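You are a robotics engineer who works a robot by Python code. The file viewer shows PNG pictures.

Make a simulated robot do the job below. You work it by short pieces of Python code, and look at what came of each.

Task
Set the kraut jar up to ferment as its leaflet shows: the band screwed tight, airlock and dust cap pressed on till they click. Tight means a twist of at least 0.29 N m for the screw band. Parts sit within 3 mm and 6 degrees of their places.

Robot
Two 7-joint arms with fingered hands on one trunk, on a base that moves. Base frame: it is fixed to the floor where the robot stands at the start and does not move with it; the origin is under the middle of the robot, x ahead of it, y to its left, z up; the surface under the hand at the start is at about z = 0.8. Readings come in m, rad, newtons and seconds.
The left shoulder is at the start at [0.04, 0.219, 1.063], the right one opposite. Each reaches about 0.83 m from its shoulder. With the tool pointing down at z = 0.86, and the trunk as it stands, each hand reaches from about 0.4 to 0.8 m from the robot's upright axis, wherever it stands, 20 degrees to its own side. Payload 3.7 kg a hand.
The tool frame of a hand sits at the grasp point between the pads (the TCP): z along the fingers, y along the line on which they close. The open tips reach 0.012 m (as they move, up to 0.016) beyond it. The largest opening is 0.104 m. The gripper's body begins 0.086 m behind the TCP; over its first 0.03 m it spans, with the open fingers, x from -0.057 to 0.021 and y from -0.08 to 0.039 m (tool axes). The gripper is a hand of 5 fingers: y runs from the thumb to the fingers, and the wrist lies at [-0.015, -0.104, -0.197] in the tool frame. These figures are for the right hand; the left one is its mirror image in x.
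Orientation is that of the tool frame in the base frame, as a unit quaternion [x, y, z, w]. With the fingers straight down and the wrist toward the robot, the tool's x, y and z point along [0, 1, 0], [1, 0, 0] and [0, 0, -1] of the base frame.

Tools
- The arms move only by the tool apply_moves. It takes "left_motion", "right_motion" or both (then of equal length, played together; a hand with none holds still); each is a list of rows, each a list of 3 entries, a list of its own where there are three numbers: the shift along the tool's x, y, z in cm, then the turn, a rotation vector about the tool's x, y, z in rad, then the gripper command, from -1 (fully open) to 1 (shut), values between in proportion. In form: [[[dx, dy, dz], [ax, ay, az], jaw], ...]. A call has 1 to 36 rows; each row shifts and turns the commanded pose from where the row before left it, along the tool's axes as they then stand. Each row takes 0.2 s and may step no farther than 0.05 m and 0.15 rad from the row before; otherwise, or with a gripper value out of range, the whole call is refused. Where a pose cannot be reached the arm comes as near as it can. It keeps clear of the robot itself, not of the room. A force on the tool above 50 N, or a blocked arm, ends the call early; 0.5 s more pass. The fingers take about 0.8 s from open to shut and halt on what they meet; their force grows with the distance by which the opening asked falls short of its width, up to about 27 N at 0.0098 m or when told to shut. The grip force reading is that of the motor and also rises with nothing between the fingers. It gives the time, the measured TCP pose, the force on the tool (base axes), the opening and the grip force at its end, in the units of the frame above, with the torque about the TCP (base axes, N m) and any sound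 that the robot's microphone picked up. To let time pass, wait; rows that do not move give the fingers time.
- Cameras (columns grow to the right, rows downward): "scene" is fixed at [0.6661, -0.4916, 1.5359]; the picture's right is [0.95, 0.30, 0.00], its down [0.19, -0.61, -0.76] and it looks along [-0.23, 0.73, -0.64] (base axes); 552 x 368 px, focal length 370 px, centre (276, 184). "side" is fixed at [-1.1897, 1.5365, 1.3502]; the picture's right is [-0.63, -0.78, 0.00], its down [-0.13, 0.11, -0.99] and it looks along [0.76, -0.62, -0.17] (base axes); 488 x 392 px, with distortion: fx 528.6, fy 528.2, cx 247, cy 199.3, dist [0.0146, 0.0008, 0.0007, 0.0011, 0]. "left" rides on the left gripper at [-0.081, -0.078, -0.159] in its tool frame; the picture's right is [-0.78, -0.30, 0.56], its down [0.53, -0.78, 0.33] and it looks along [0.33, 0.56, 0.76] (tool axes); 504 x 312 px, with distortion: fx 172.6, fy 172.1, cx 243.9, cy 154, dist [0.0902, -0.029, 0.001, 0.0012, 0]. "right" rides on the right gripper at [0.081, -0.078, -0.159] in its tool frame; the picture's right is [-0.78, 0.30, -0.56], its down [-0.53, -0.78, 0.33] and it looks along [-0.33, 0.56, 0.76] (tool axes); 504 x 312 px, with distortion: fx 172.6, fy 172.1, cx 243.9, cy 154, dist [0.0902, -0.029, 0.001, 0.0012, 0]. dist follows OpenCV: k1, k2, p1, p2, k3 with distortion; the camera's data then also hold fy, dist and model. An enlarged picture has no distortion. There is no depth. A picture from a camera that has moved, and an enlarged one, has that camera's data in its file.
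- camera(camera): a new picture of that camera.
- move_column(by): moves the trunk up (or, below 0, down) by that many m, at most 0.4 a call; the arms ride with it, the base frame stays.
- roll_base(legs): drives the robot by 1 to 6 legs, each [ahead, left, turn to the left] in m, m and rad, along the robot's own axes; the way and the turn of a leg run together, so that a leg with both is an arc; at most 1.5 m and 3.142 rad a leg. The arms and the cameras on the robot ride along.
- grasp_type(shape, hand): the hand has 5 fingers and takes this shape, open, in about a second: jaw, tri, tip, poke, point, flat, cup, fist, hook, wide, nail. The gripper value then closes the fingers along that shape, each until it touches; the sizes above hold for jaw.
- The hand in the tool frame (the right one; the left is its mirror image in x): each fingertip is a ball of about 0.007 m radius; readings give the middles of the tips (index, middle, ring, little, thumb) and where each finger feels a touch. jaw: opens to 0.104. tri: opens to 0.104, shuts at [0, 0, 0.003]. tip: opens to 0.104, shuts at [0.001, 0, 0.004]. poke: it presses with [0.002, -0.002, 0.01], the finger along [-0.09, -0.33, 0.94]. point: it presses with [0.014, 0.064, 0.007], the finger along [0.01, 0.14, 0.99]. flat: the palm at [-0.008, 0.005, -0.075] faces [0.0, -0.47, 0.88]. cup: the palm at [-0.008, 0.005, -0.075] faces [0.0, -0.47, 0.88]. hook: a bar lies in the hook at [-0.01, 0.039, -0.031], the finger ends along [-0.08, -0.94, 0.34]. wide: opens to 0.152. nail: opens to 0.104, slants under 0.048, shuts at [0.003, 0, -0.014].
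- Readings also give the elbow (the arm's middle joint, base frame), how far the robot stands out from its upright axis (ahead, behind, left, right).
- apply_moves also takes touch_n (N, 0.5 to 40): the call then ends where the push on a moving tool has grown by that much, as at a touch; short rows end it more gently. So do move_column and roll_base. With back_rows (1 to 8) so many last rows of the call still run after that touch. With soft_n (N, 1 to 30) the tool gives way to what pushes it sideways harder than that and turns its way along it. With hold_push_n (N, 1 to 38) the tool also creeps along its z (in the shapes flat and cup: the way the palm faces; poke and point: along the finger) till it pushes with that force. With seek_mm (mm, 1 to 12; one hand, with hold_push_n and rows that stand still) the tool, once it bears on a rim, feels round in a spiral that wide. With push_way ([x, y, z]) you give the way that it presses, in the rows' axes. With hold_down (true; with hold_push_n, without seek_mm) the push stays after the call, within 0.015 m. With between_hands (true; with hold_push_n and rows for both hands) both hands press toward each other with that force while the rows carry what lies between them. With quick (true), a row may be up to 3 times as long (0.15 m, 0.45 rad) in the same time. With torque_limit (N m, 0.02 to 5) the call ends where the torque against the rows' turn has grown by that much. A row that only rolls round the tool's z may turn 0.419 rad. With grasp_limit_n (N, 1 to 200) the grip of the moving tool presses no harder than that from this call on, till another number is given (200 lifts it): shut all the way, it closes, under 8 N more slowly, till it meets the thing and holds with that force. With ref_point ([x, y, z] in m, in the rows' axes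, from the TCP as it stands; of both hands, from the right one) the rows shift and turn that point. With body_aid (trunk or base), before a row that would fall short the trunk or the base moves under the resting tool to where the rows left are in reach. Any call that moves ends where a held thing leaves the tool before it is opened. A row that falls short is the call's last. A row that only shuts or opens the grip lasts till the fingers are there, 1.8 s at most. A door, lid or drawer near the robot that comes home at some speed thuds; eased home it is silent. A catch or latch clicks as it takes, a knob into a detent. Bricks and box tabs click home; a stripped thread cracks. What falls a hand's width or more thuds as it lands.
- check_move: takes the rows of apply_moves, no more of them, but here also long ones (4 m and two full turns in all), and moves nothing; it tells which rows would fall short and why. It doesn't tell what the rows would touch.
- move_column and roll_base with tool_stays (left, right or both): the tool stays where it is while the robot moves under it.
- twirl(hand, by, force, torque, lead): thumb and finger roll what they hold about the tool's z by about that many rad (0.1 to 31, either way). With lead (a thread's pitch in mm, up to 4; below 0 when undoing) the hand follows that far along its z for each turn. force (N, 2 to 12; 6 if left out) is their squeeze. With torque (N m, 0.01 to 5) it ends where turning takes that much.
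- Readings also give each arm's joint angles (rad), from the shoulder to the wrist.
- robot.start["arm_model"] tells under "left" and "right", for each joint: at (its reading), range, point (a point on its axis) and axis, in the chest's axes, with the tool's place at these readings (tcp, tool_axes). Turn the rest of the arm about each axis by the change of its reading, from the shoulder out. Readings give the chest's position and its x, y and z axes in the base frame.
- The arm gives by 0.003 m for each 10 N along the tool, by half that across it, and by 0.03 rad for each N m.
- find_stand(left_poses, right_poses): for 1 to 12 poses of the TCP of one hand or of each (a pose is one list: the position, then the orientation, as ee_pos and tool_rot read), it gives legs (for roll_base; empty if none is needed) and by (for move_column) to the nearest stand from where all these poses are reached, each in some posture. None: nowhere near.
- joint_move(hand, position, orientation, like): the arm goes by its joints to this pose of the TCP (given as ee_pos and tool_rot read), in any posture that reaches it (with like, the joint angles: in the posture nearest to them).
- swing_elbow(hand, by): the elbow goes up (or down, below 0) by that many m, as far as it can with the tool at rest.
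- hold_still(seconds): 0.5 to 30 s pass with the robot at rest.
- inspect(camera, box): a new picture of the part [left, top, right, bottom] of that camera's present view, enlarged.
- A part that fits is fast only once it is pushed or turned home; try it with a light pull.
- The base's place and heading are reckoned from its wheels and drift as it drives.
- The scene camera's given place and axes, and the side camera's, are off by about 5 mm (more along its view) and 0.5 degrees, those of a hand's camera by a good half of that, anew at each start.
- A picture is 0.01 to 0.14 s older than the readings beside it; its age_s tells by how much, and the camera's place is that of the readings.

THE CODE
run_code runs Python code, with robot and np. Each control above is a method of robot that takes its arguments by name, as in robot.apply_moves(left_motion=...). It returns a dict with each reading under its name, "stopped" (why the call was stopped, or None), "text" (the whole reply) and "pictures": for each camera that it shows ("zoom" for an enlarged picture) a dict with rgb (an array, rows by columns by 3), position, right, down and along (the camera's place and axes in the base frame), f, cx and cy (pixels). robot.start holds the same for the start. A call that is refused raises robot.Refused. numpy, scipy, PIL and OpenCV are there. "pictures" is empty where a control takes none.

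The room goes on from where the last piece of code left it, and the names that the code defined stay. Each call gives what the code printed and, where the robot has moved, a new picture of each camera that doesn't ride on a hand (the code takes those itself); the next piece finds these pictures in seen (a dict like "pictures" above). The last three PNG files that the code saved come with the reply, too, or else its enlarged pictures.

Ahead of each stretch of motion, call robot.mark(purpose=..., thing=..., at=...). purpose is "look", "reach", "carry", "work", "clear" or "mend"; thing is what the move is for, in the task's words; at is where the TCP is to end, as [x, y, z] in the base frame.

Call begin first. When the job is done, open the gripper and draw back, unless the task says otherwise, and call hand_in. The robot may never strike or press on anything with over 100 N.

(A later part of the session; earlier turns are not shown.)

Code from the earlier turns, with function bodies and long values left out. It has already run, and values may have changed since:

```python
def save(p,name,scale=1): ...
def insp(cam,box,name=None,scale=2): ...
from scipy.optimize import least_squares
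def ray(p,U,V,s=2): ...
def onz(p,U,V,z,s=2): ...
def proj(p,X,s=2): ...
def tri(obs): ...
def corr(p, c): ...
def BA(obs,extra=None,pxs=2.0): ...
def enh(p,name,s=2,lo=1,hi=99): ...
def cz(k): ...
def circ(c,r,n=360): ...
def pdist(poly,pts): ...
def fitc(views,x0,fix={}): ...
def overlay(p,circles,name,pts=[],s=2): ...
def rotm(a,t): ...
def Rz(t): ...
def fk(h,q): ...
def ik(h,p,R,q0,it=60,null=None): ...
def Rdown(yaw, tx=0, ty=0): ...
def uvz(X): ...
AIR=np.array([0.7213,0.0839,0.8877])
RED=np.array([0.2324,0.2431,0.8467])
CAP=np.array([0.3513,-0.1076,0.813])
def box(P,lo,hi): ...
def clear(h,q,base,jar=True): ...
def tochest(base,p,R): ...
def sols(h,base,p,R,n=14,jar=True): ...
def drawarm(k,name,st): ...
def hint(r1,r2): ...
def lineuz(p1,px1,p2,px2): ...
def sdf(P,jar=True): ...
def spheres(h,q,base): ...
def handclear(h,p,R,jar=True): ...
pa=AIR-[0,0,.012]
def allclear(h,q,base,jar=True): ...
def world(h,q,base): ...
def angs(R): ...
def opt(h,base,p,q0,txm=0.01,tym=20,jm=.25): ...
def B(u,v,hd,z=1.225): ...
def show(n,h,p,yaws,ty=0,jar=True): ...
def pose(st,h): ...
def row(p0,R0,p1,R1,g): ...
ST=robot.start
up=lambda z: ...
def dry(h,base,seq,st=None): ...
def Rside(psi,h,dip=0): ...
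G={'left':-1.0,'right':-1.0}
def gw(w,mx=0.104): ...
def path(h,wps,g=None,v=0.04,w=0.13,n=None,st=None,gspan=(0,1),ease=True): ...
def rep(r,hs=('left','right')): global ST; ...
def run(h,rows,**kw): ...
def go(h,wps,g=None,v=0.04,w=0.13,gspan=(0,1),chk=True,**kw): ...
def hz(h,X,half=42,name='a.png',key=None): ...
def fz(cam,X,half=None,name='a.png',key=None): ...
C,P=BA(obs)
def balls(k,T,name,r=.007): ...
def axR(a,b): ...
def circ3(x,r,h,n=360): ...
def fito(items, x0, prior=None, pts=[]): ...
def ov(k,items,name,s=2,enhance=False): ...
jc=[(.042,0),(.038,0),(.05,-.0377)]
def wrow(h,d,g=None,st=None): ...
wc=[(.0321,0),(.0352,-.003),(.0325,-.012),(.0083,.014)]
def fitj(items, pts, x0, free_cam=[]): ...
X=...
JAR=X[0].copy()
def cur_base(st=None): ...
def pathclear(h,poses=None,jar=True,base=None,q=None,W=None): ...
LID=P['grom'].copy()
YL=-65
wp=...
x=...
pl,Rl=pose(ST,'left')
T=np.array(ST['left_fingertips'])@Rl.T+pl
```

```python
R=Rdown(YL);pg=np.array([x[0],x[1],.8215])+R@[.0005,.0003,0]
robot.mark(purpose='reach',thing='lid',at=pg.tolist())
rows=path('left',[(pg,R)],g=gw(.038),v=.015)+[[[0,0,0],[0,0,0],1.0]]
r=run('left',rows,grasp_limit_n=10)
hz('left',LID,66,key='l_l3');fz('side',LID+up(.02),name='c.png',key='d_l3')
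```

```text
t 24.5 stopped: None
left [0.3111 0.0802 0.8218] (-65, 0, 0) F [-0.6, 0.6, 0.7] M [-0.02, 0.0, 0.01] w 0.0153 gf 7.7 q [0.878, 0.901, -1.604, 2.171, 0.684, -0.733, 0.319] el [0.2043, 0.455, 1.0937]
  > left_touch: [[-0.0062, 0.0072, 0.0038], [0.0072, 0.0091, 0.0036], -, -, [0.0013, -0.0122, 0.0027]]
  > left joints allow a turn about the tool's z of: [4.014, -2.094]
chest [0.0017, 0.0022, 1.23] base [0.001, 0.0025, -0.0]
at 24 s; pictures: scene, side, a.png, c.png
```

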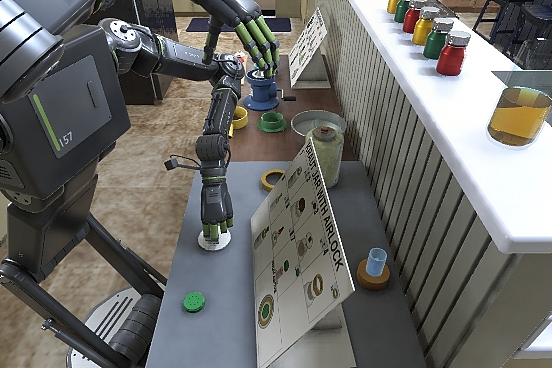

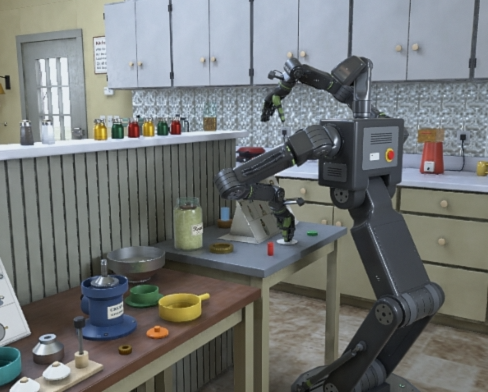

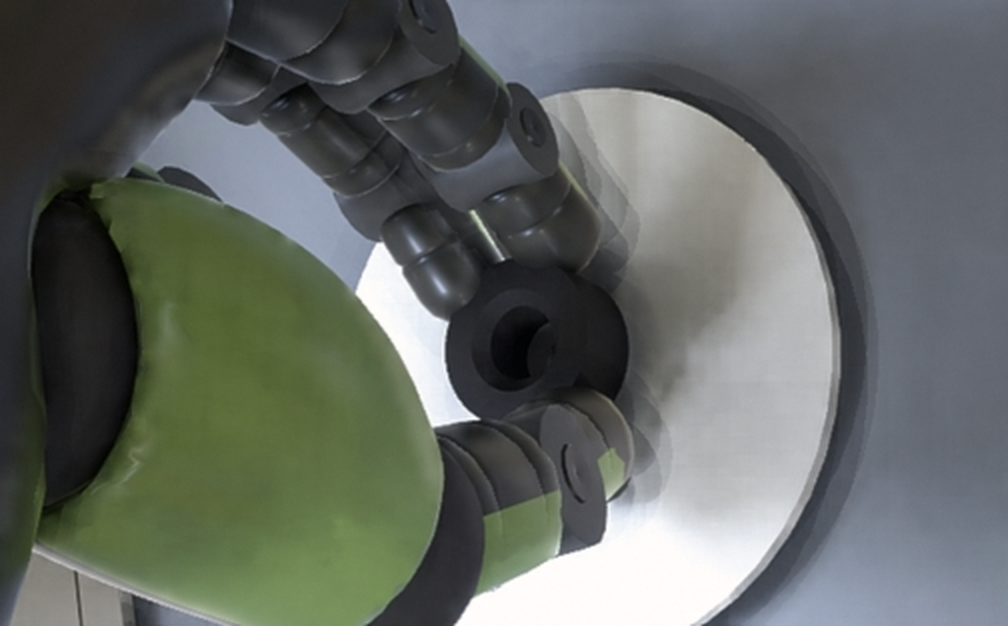

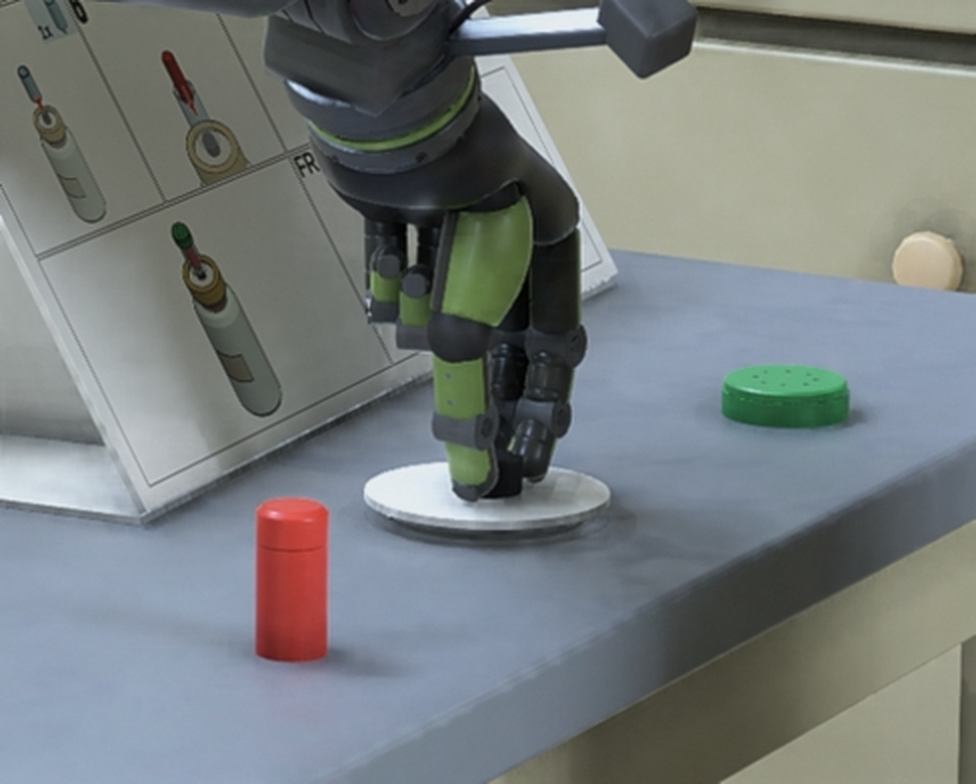

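```python
pl,Rl=pose(ST,'left');R=Rdown(-30);ph=np.array([JAR[0],JAR[1]+.0012,1.028])+R@[.0003,.001,0]
wp=[(pl+[0,.004,.04],Rl),(np.array([.345,.23,.96]),Rdown(-55)),(np.array([.44,.37,1.037]),Rdown(-38)),(ph+[-.022,-.012,.01],R),(ph,R)]
rows=path('left',wp,v=.035);pathclear('left',jar=False)
robot.mark(purpose='carry',thing='lid',at=[float(ph[0]),float(ph[1]),1.012])
r=go('left',wp,v=.035)
hz('left',ph-up(.02),74,key='l_l4');fz('scene',JAR+up(.0),name='b.png',key='s_l4');fz('side',JAR+up(.0),name='c.png',key='d_l4')
```

```text
clear arm (0.057, 'fing', 'leaflet', 5) hand (0.057, 'fing', 'leaflet', 5) of 16 end q [ 1.37  1.29 -1.33  1.48  1.75 -1.01 -0.41] err 0.0
t 28.2 stopped: None
left [0.523 0.419 1.028] (-30, 0, 0) F [0.0, -0.2, 0.7] M [-0.02, 0.0, 0.0] w 0.0153 gf 10.0 q [1.333, 1.29, -1.279, 1.501, 1.721, -1.016, -0.384] el [0.1453, 0.5203, 1.2138]
  > left_touch: [[-0.0059, 0.0064, 0.0037], [0.0082, 0.0097, 0.0032], -, -, [0.0004, -0.0118, 0.0021]]
  > left joints allow a turn about the tool's z of: [1.396, -3.491]
chest [0.0025, 0.0029, 1.2314] base [0.001, 0.0025, -0.0]
at 28 s; pictures: scene, side, a.png, b.png, c.png
```

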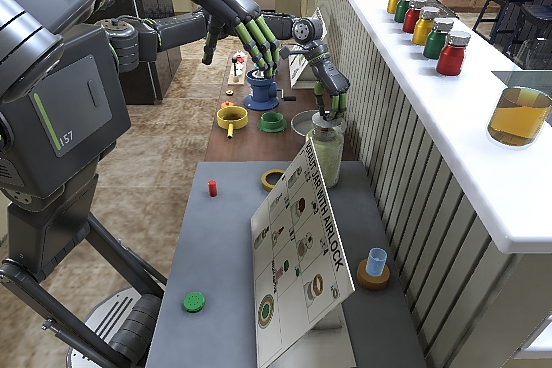

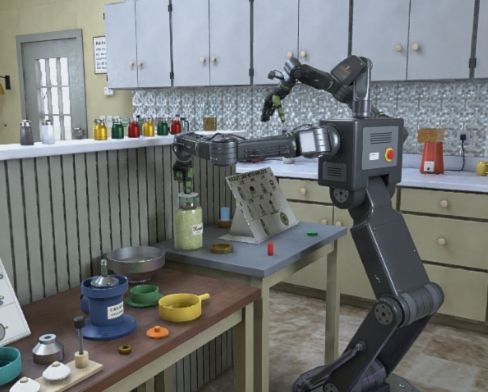

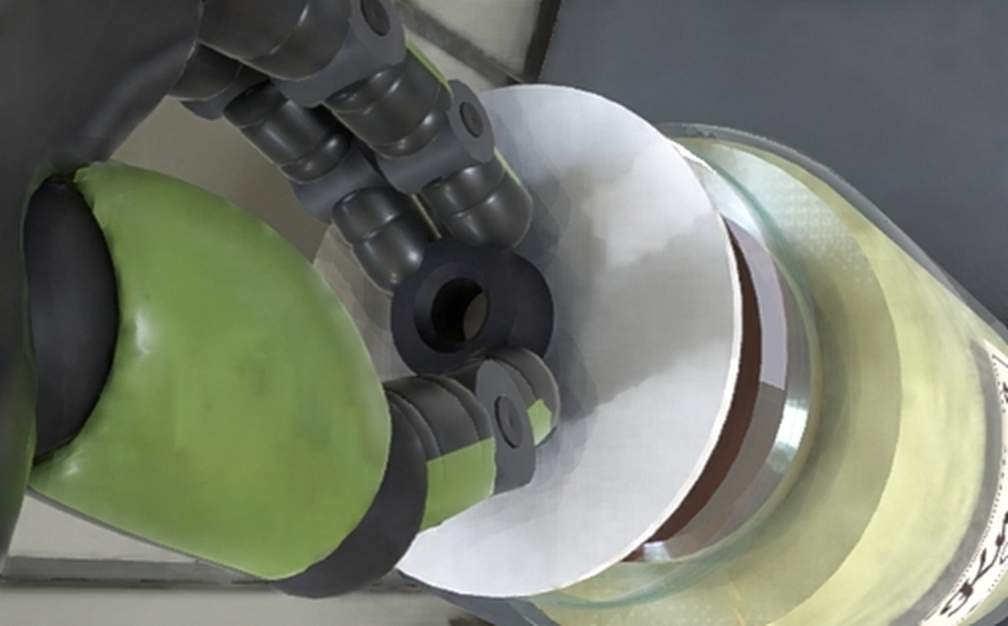

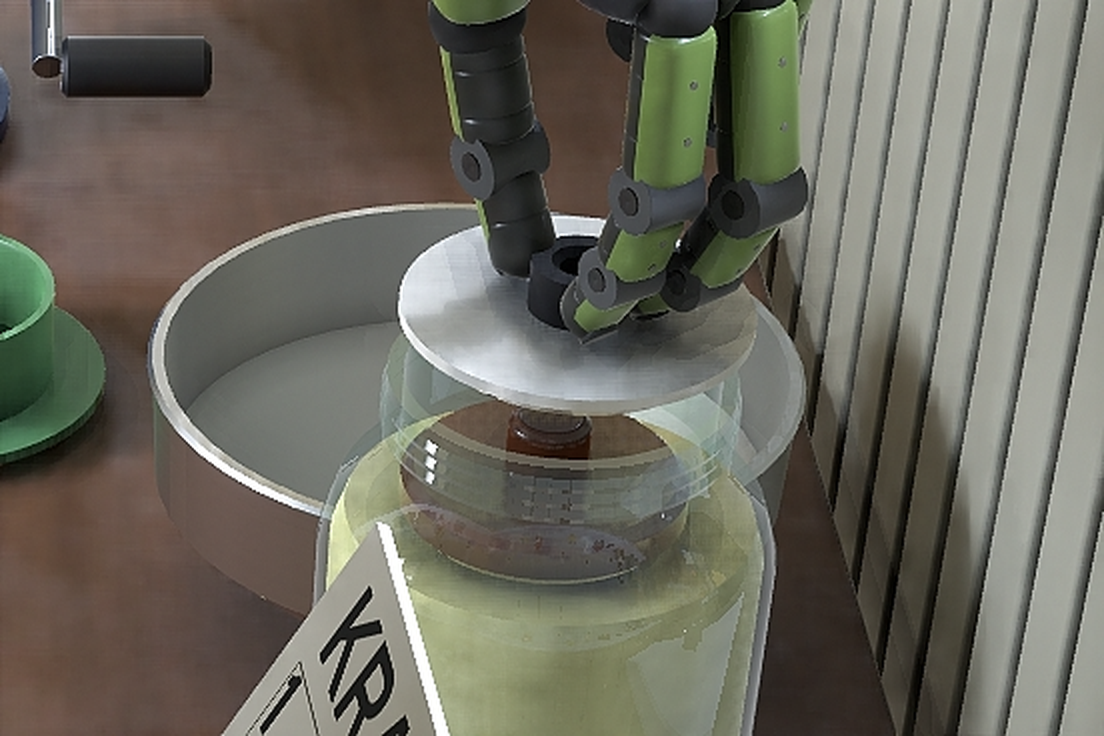

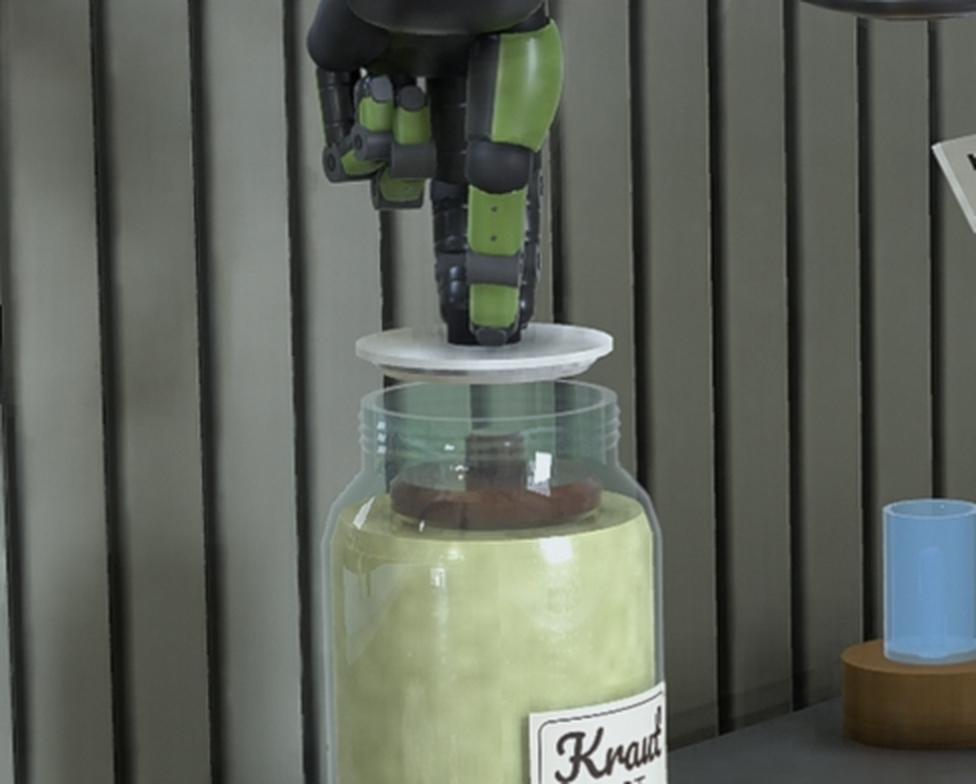

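```python
it=[(0,'d_l4',.042,0,[(361,402),(619,396),(490,419)]),(0,'d_l4',.05,-.0377,[(341,516),(648,509),(495,541)]),
 (0,'s_l4',.042,0,[(384,364),(739,386)]),(0,'s_l4',.05,-.0377,[(342,498),(758,520),(560,622)]),
 (0,'l_l4',.042,0,[(786,360)]),(0,'l_l4',.05,-.0377,[(902,385),(700,139),(800,600)]),
 (1,'d_l4',.042,0,[(355,346),(613,340)]),(1,'s_l4',.042,0,[(398,295),(757,322),(590,407),(560,215)]),(1,'l_l4',.042,0,[(545,84),(510,596),(733,330),(313,265)])]
X=fitj(it,[(1,'l_l4',.0122,(453,311))],np.r_[JAR,JAR+up(.02)],['l_l4'])
print('offset mm',(X[1]-X[0])*1000)
xl=fito([i[1:] for i in it[6:]],np.r_[X[1],0,0],pts=[('l_l4',.0122,(453,311))])
lc=[(.042,0),(.012,.0122),(.042,-.002)]
for k,n in zip(('l_l4','s_l4','d_l4'),'abc'): ov(k,[(xl,lc),(JAR,jc)],n+'.png')
```

```text
[[0.5213 0.418  0.9952]
 [0.5232 0.4188 1.013 ]] cam shift [ 0.5491 -2.0082 -0.3197] 
res [ 1.2  0.4 -0.3 -0.4  3.4  2.2  0.8 -0.2  0.6  3.1 -1.9 -0.8  1.1 -0.6 -0.7  0.5  0.5  0.2  0.8  5.8  5.7  2.2  0.7 -1.2 -0.3 -1.1 -1.7  0.5 -2.
 -0.3]
offset mm [ 1.887   0.7535 17.8123]
fit [0.5229 0.4207 1.0126] normal [ 0.0158 -0.0143  0.9998] tilt deg 1.2 sd [0.1 0.1 0.2 5.8 7.4] res [-2.5  5.4  0.5  1.1  5.6  0.7  3.8  2.7 -1.4  3.1  0.6 -3.9]
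at 28 s; pictures: a.png, b.png, c.png
```

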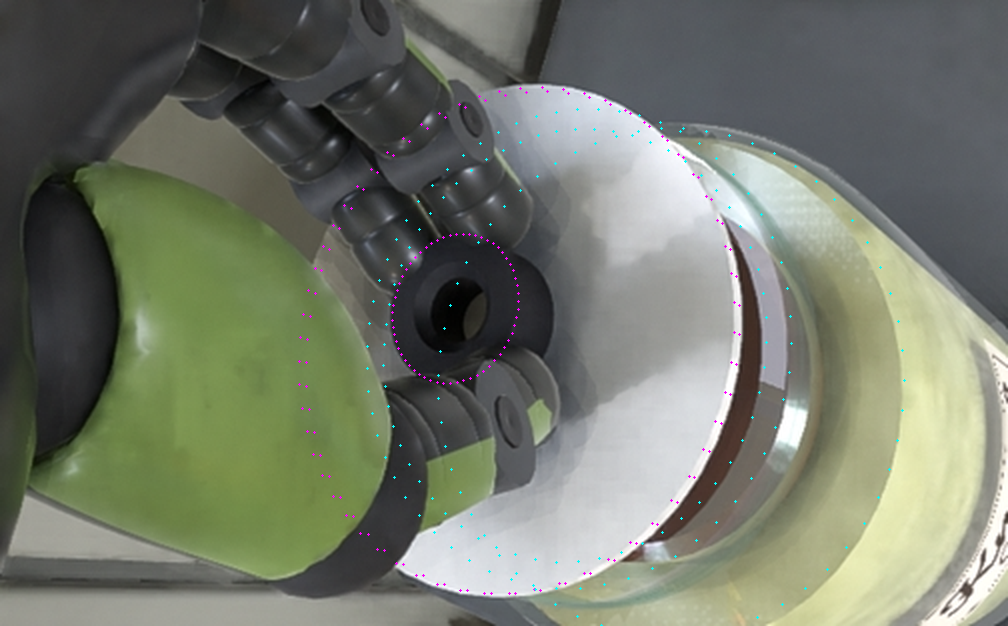

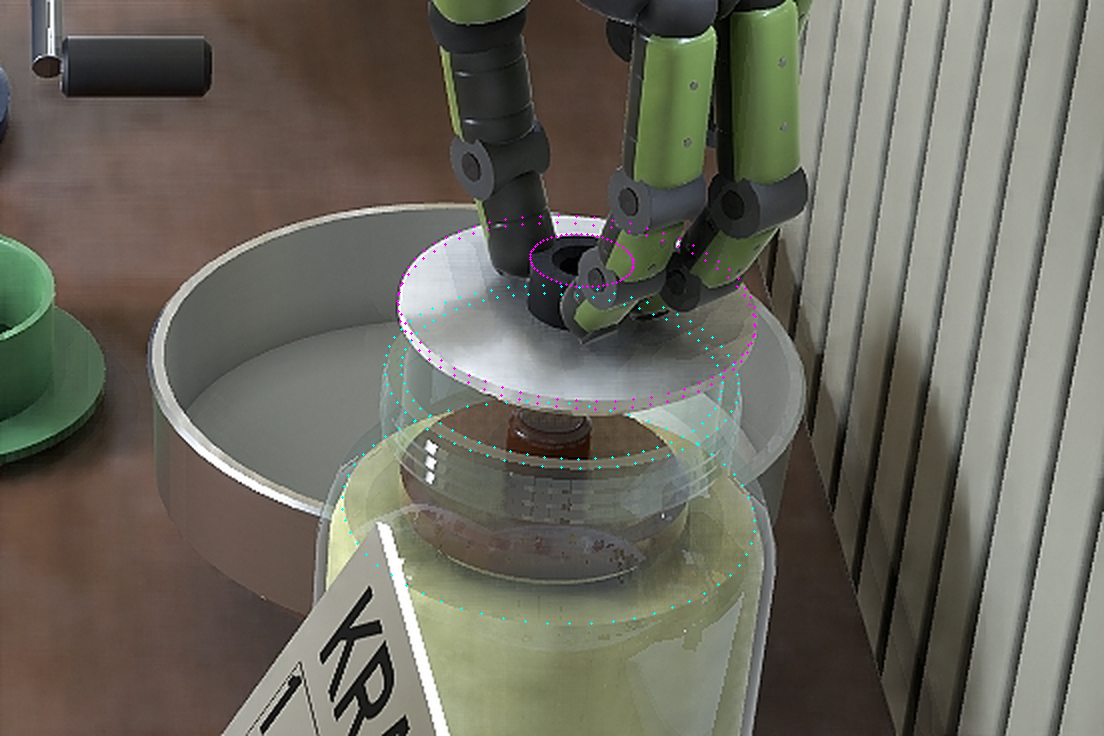

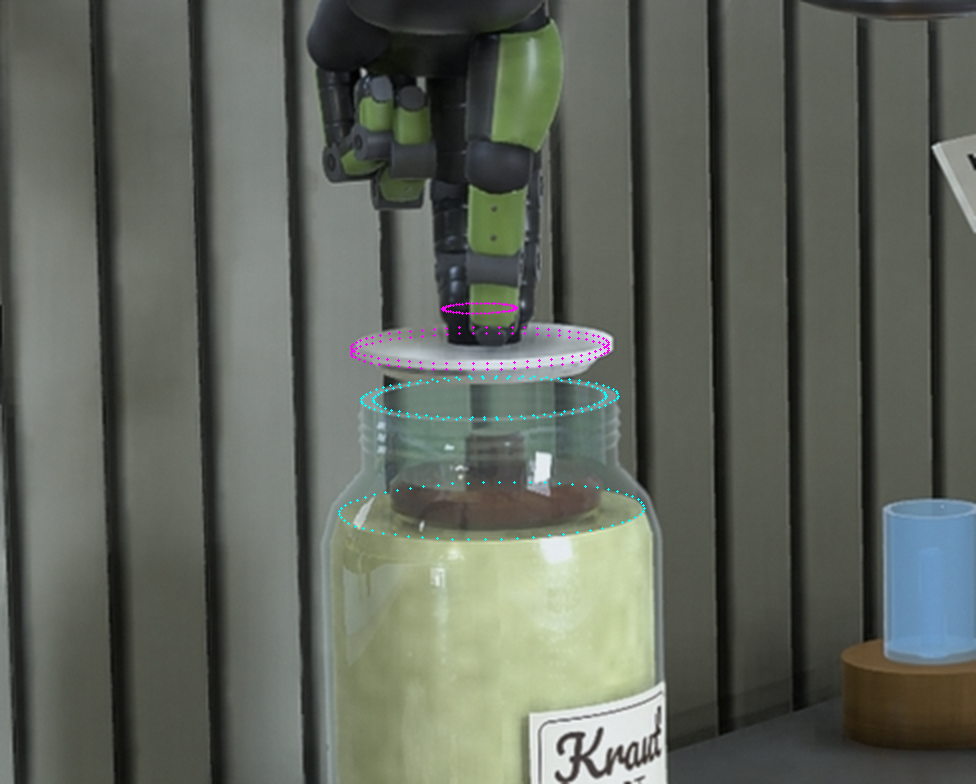

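```python
rows=[wrow('left',[-.0018,-.0008,-.002])]+[wrow('left',[0,0,-.004])]*2+[wrow('left',[0,0,-.002])]*6
r=run('left',rows,touch_n=3)
hz('left',JAR+up(.0),74,key='l_l5');fz('scene',JAR+up(.0),name='b.png',key='s_l5');fz('side',JAR+up(.0),name='c.png',key='d_l5')
```

```text
t 30.6 stopped: stopped in row 9 (left hand): the force on the tool changed by as much as was asked; the commanded pose now lies on the row's line, as far along as the tool got
left [0.5202 0.4206 1.0124] (-30, 0, 0) F [0.2, 0.7, 0.3] M [0.03, 0.01, -0.03] w 0.0154 gf 9.9 q [1.295, 1.295, -1.283, 1.503, 1.723, -0.974, -0.398] el [0.1431, 0.5169, 1.2054]
  > left_touch: [[-0.0053, 0.0071, 0.0043], [0.008, 0.0095, 0.0033], -, -, [0.0008, -0.0116, 0.0027]]
  > left joints allow a turn about the tool's z of: [1.396, -3.491]
  > stopped in row 9 (left hand): the force on the tool changed by as much as was asked; the commanded pose now lies on the row's line, as far along as the tool got
chest [0.0025, 0.0029, 1.2314] base [0.001, 0.0025, -0.0]
at 31 s; pictures: scene, side, a.png, b.png, c.png
```

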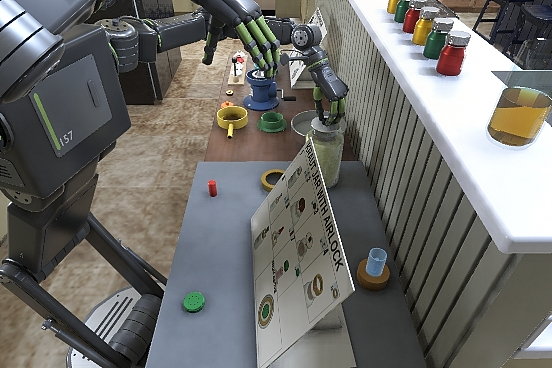

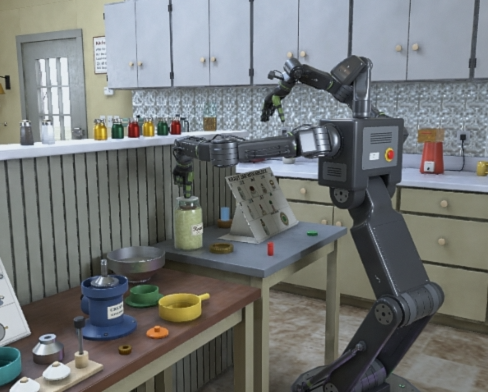

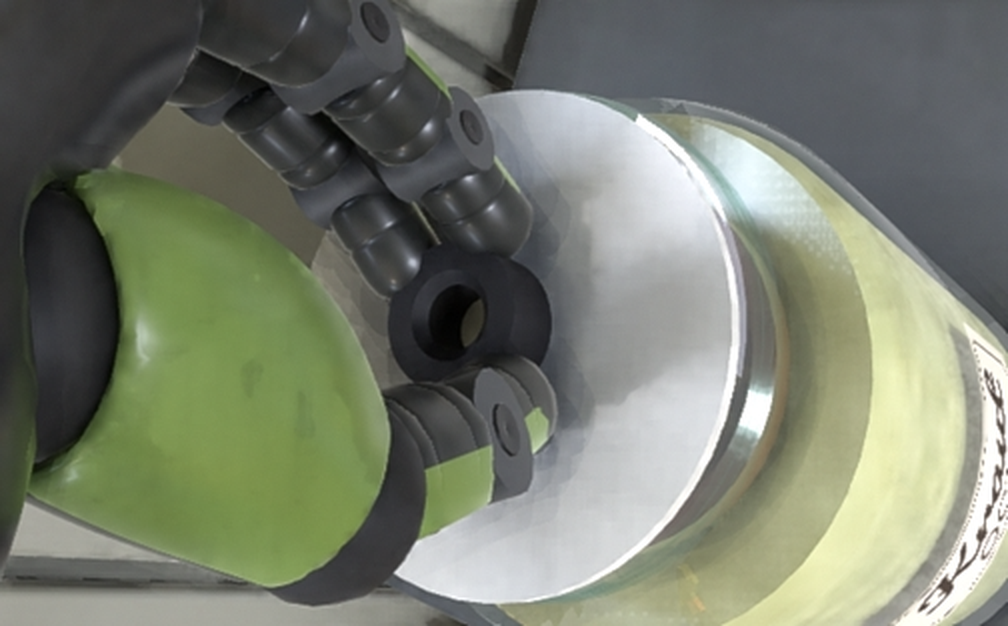

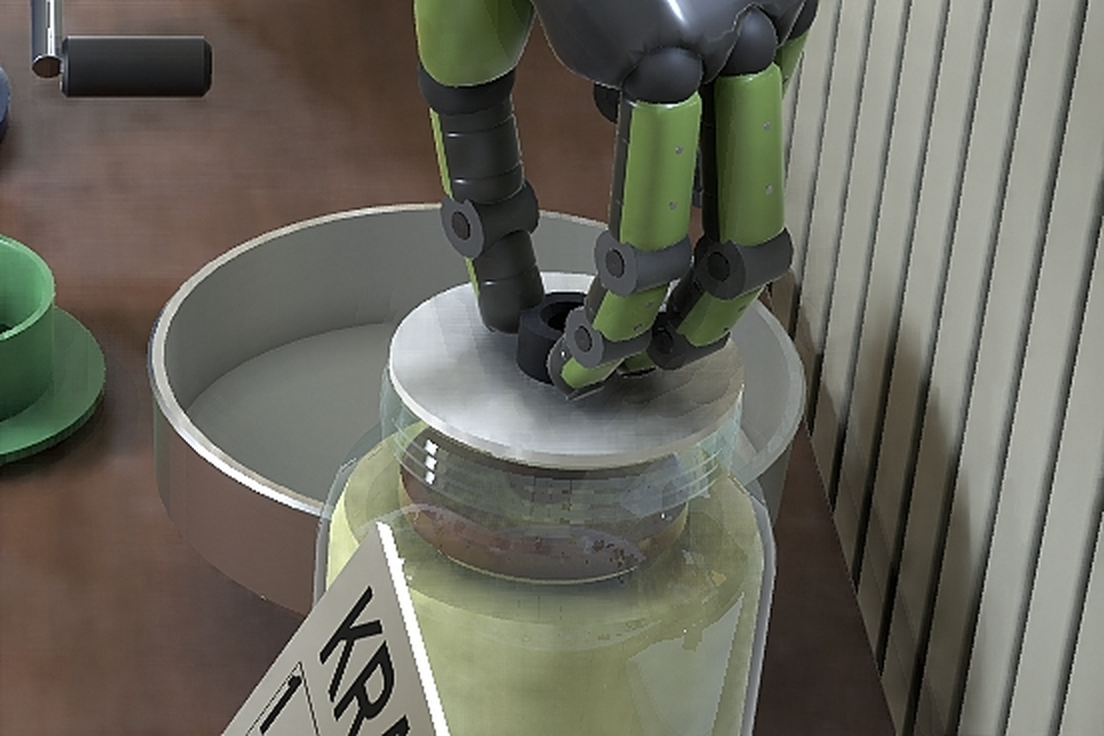

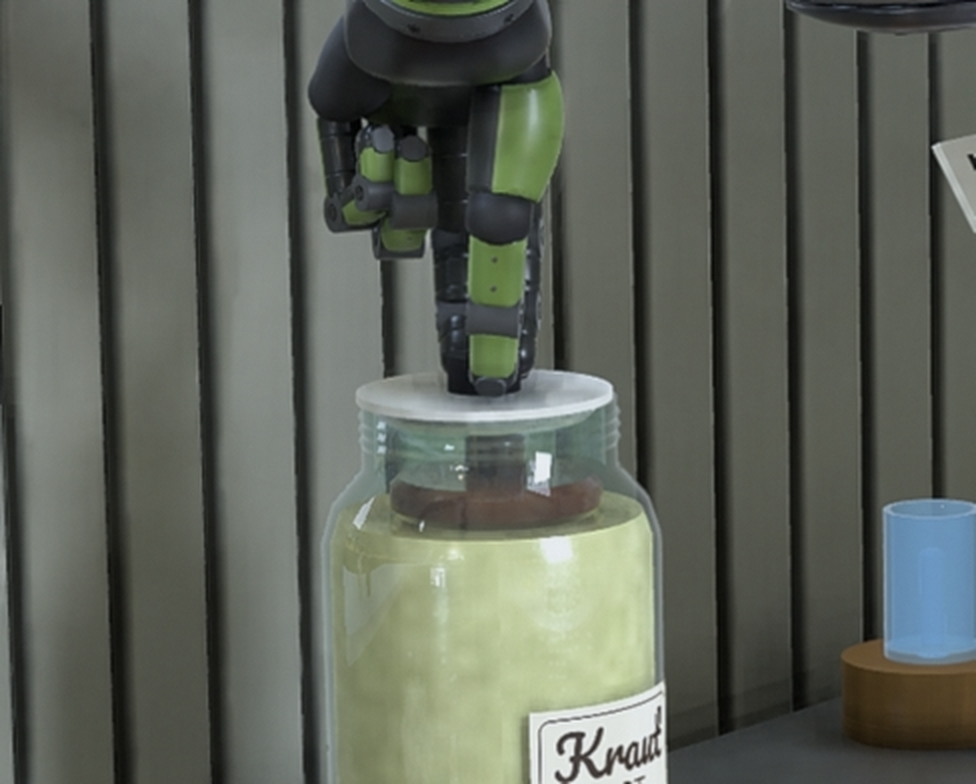

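```python
pl,Rl=pose(ST,'left')
r=run('left',[wrow('left',[-.0004,-.0018,0]),wrow('left',[0,0,0])])
fz('scene',JAR+up(.0),name='b.png',key='s_l5');fz('side',JAR+up(.0),name='c.png',key='d_l5')
```

```text
t 31.2 stopped: None
left [0.5207 0.4172 1.0117] (-30, 0, 1) F [0.1, -0.4, 2.4] M [-0.04, -0.04, 0.0] w 0.0154 gf 10.1 q [1.293, 1.297, -1.285, 1.515, 1.714, -0.97, -0.386] el [0.1431, 0.5169, 1.2054]
  > left_touch: [[-0.0061, 0.0072, 0.0044], [0.0079, 0.009, 0.0038], -, -, [0.0026, -0.0118, 0.003]]
  > left joints allow a turn about the tool's z of: [1.571, -3.491]
chest [0.0024, 0.0029, 1.2314] base [0.001, 0.0025, -0.0]
at 31 s; pictures: scene, side, b.png, c.png
```

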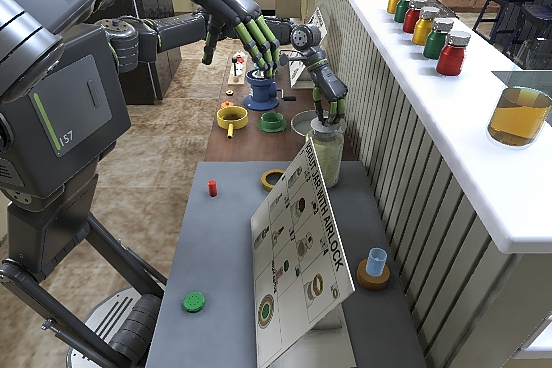

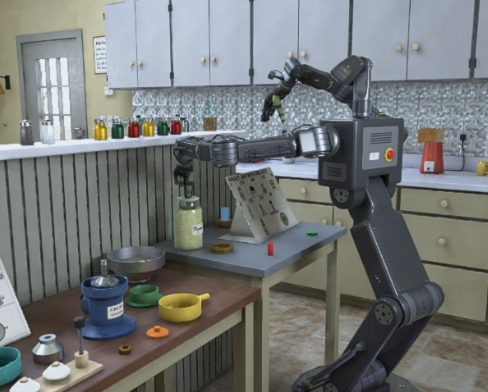

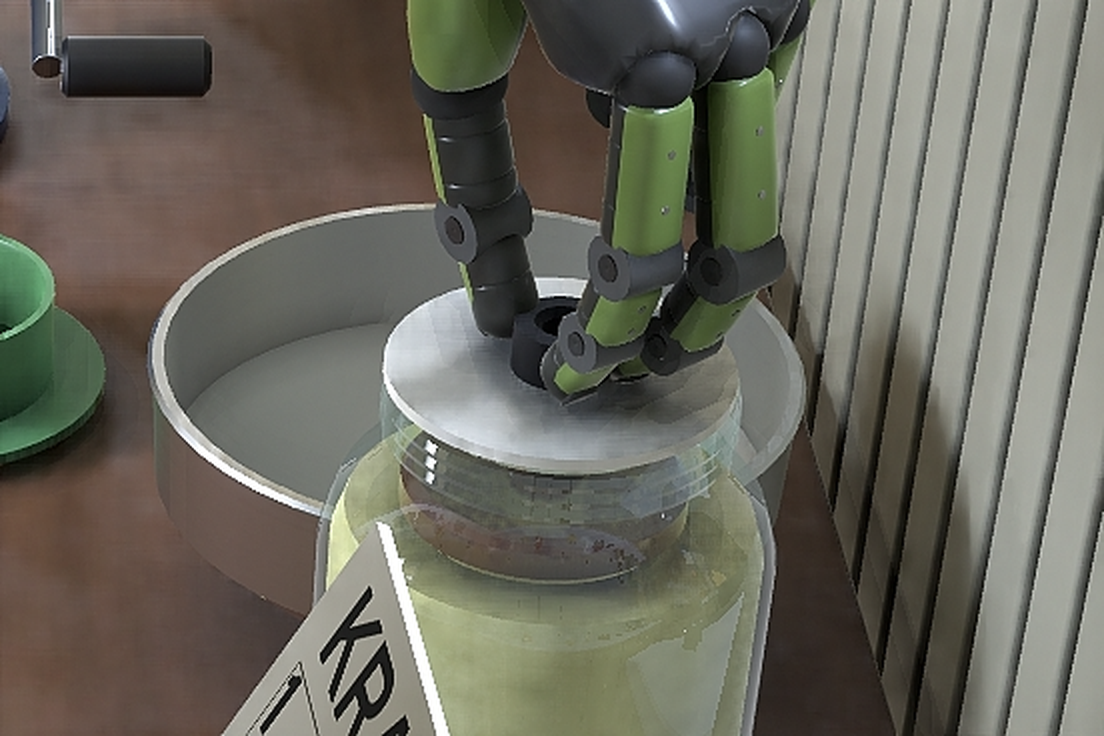

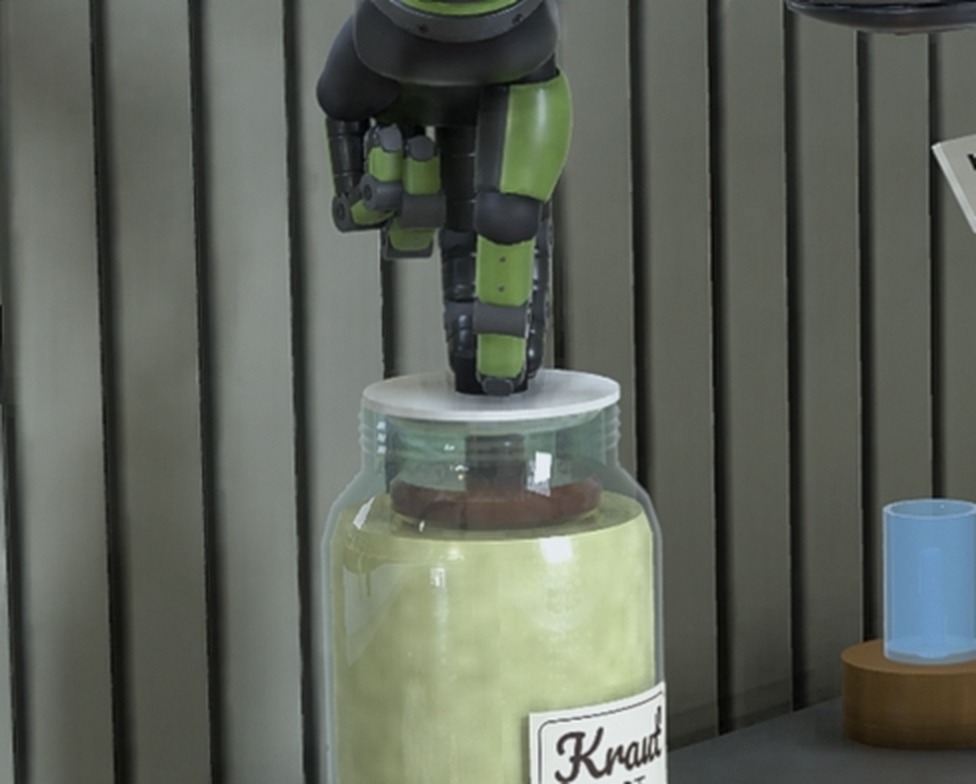

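```python
for bb in [(.07,0,33),(.055,0,37)]:
    b=B(*bb,1.229);print('=====',bb)
    J1=JAR+up(.003)
    dry('left',b,[(JAR+up(.06)+[-.06,-.02,0],Rdown(10)),(J1,Rdown(70)),(J1,Rdown(60)),(J1,Rdown(20)),(J1,Rdown(-30)),(J1,Rdown(-40)),(J1,Rdown(-50)),(J1,Rdown(20)),(J1,Rdown(60)),(J1,Rdown(-30)),(J1+up(.06),Rdown(-30)),(np.array([.34,.33,1.0]),Rdown(-50)),(RED+up(.04),Rdown(-60)),(RED,Rdown(-60)),(RED+up(.03),Rdown(-60)),(np.array([.36,.33,1.03]),Rdown(-40)),(JAR+up(.15),Rdown(-10))])
    Rh=Rside(58,'right',12);ph=np.array([JAR[0],JAR[1],.89])+.006*Rh[:,2]
    seq=[(np.array([.42,.15,1.13]),Rside(50,'right',55)),(ph-.12*Rh[:,2]+up(.03),Rh),(ph,Rh),(ph-.10*Rh[:,2],Rh),(np.array([.45,.24,1.15]),Rdown(10)),(AIR+up(.25)+[-.05,0,0],Rdown(-28,0,-14)),(pa,Rdown(-28,0,-14)),(AIR+up(.25)+[-.05,0,0],Rdown(-28,0,-14)),(JAR+up(.12),Rdown(30,0,-14)),(JAR+up(.06),Rdown(30,0,-14)),(JAR+up(.14),Rdown(30,0,-14)),(np.array([.5,.15,1.13]),Rdown(50))]
    for yc in (60,90,120):
        dry('right',b,seq+[(np.array([.47,-.1,1.0]),Rdown(yc)),(CAP+up(.04),Rdown(yc)),(CAP,Rdown(yc))])
    print(opt('right',b,pa,np.array([1.6,0.28,-2.3,0.96,-1.76,1.28,-1.33])))
```

```text
===== (0.07, 0, 33)
every row is in reach
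right hand would fall short: row 13, 14, 15 (row 13: joint 4 at its end (1 is at the shoulder); short by 0.129 m and 0.07 rad; another posture of the arm reaches the last pose; with body_aid the robot looks for a place from which the rows are in reach)
right hand would fall short: row 13, 14, 15 (row 13: joint 7 at its end (1 is at the shoulder); short by 0.102 m and 0.244 rad; another posture of the arm reaches the last pose; with body_aid the robot looks for a place from which the rows are in reach)
right hand would fall short: row 13, 14, 15 (row 13: joint 7 at its end (1 is at the shoulder); short by 0.157 m and 0.681 rad; another posture of the arm reaches the last pose; with body_aid the robot looks for a place from which the rows are in reach)
((0.027, 'fore', 'leaflet'), (-30, 0, -14), np.float64(0.0), array([ 1.61,  0.33, -2.32,  1.03, -1.75,  1.34, -1.31]), array([ 0.52, -0.05,  1.23]))
===== (0.055, 0, 37)
every row is in reach
right hand would fall short: row 13, 14, 15 (row 13: joint 4 at its end (1 is at the shoulder); short by 0.119 m and 0.07 rad; another posture of the arm reaches the last pose; with body_aid the robot looks for a place from which the rows are in reach)
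right hand would fall short: row 13, 14, 15 (row 13: joint 7 at its end (1 is at the shoulder); short by 0.107 m and 0.262 rad; another posture of the arm reaches the last pose; with body_aid the robot looks for a place from which the rows are in reach)
right hand would fall short: row 13, 14, 15 (row 13: joint 7 at its end (1 is at the shoulder); short by 0.161 m and 0.681 rad; another posture of the arm reaches the last pose; with body_aid the robot looks for a place from which the rows are in reach)
((0.027, 'fore', 'leaflet'), (-30, 0, -14), np.float64(0.0), array([ 1.61,  0.42, -2.32,  1.04, -1.76,  1.34, -1.31]), array([ 0.52, -0.05,  1.23]))
at 31 s; pictures: scene, side
```

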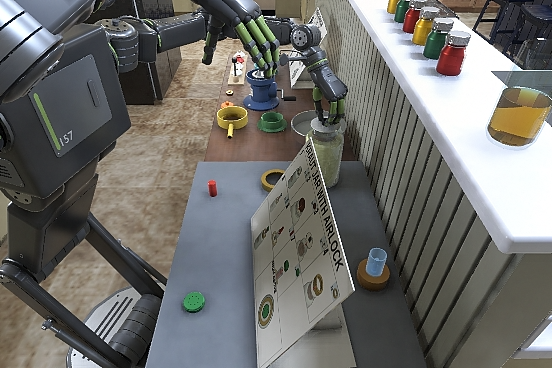

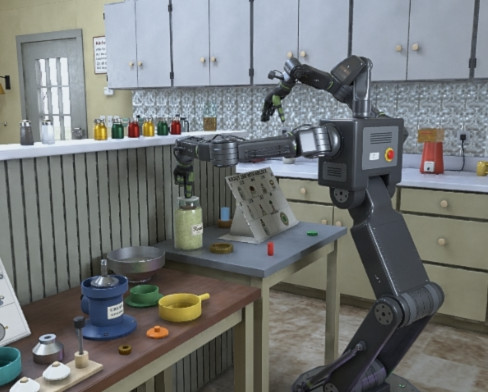

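```python
BST=B(.07,0,33,1.229)
def fromB(p,R,b=BST):
    pc,Rc=tochest(b,p,R);c=cur_base();return Rz(c[2])@pc+[c[0],c[1],c[3]],Rz(c[2])@Rc
pl,Rl=pose(ST,'left')
robot.mark(purpose='clear',thing='lid',at=(pl+up(.03)).tolist())
g=gw(.036)
r=run('left',[[[0,0,0],[0,0,0],g],wrow('left',[0,0,.008],g),wrow('left',[-.002,-.001,.016],gw(.045))])
BAND=np.array([.3966,.3503,.8208]);YB=-55
wl=[(np.array([.45,.385,1.04]),Rdown(-42)),(BAND+[-.002,0,.14],Rdown(YB)),(BAND+up(.04),Rdown(YB))]
wr=[fromB(np.array([.43,.19,1.14]),Rside(52,'right',38))]
def go2(wl,wr,gl=None,gr=None,v=.04,do=True,gspan=(0,1),**kw):
    n=max(len(path('left',wl,gl,v)),len(path('right',wr,gr,v)))
    L=path('left',wl,gl,v,n=n,gspan=gspan);PL=path.poses;pathclear('left');Rr=path('right',wr,gr,v,n=n);PR=path.poses;pathclear('right')
    ql=np.array(ST['left_joint angles']);qr=np.array(ST['right_joint angles']);b=cur_base();m=9
    for a,c in zip(PL,PR):
        ql,_=ik('left',*tochest(b,*a),ql,20);qr,_=ik('right',*tochest(b,*c),qr,20)
        P1,r1,_=spheres('left',ql,b);P2,r2,_=spheres('right',qr,b)
        m=min(m,(np.linalg.norm(P1[:,None]-P2[None],axis=2)-r1[:,None]-r2[None]).min())
    t=robot.check_move(left_motion=L,right_motion=Rr)['text'];print('arm-arm',round(m,3),t.split('\n')[0])
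    if do and 'fall short' not in t and m>.03:
        r=robot.apply_moves(left_motion=L,right_motion=Rr,**kw);G['left']=L[-1][2];G['right']=Rr[-1][2];rep(r);return r
robot.mark(purpose='reach',thing='screw band',at=[float(BAND[0]),float(BAND[1]),.816])
r=go2(wl,wr,gl=-1,gspan=(0,.7))
hz('left',BAND,70,key='l_b3');ov('l_b3',[(BAND,[(.0468,0),(.0338,0)])],'a.png');fz('side',JAR,name='c.png',key='d_l6');fz('scene',JAR,name='b.png',key='s_l6')
```

```text
t 33.1 stopped: None
left [0.5168 0.4165 1.0345] (-30, 0, 1) F [0.0, 0.4, 0.0] M [0.01, 0.04, 0.0] w 0.0437 gf 0.0 q [1.33, 1.306, -1.258, 1.531, 1.712, -1.03, -0.363] el [0.14, 0.5222, 1.2137]
  > left joints allow a turn about the tool's z of: [1.571, -3.491]
chest [0.0022, 0.0028, 1.2314] base [0.001, 0.0025, -0.0]
clear arm (0.022, 'fing', 'jar', 6) hand (0.022, 'fing', 'jar', 6) of 14 end q [ 0.98  1.4  -1.49  1.77  1.95 -0.61 -0.95] err 0.0
clear arm (0.247, 'fing', 'leaflet', 7) hand (0.247, 'fing', 'leaflet', 7) of 14 end q [ 2.09  0.15 -1.85  2.36 -1.91  1.98  0.53] err 0.0001
arm-arm 0.262 every row is in reach
t 37.1 stopped: None
left [0.395  0.3487 0.8624] (-55, 0, 0) F [-0.7, 0.1, 0.5] M [0.0, 0.02, -0.02] w 0.1033 gf 0.0 q [0.955, 1.403, -1.45, 1.773, 1.937, -0.628, -0.937] el [0.1005, 0.5305, 1.1915]
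right [ 0.3992 -0.0543  1.1409] (-71, 0, 52) F [0.4, 0.2, 0.5] M [-0.01, 0.0, 0.0] w 0.1036 gf 0.1 q [2.26, 0.094, -1.962, 2.374, -1.831, 1.792, 0.592] el [0.2876, -0.2311, 1.43]
  > left joints allow a turn about the tool's z of: [2.618, -0.175]
  > right joints allow a turn about the tool's z of: [3.491, -0.524]
chest [0.0023, 0.0021, 1.2324] base [0.001, 0.0025, -0.0]
at 37 s; pictures: scene, side, a.png, c.png, b.png
```

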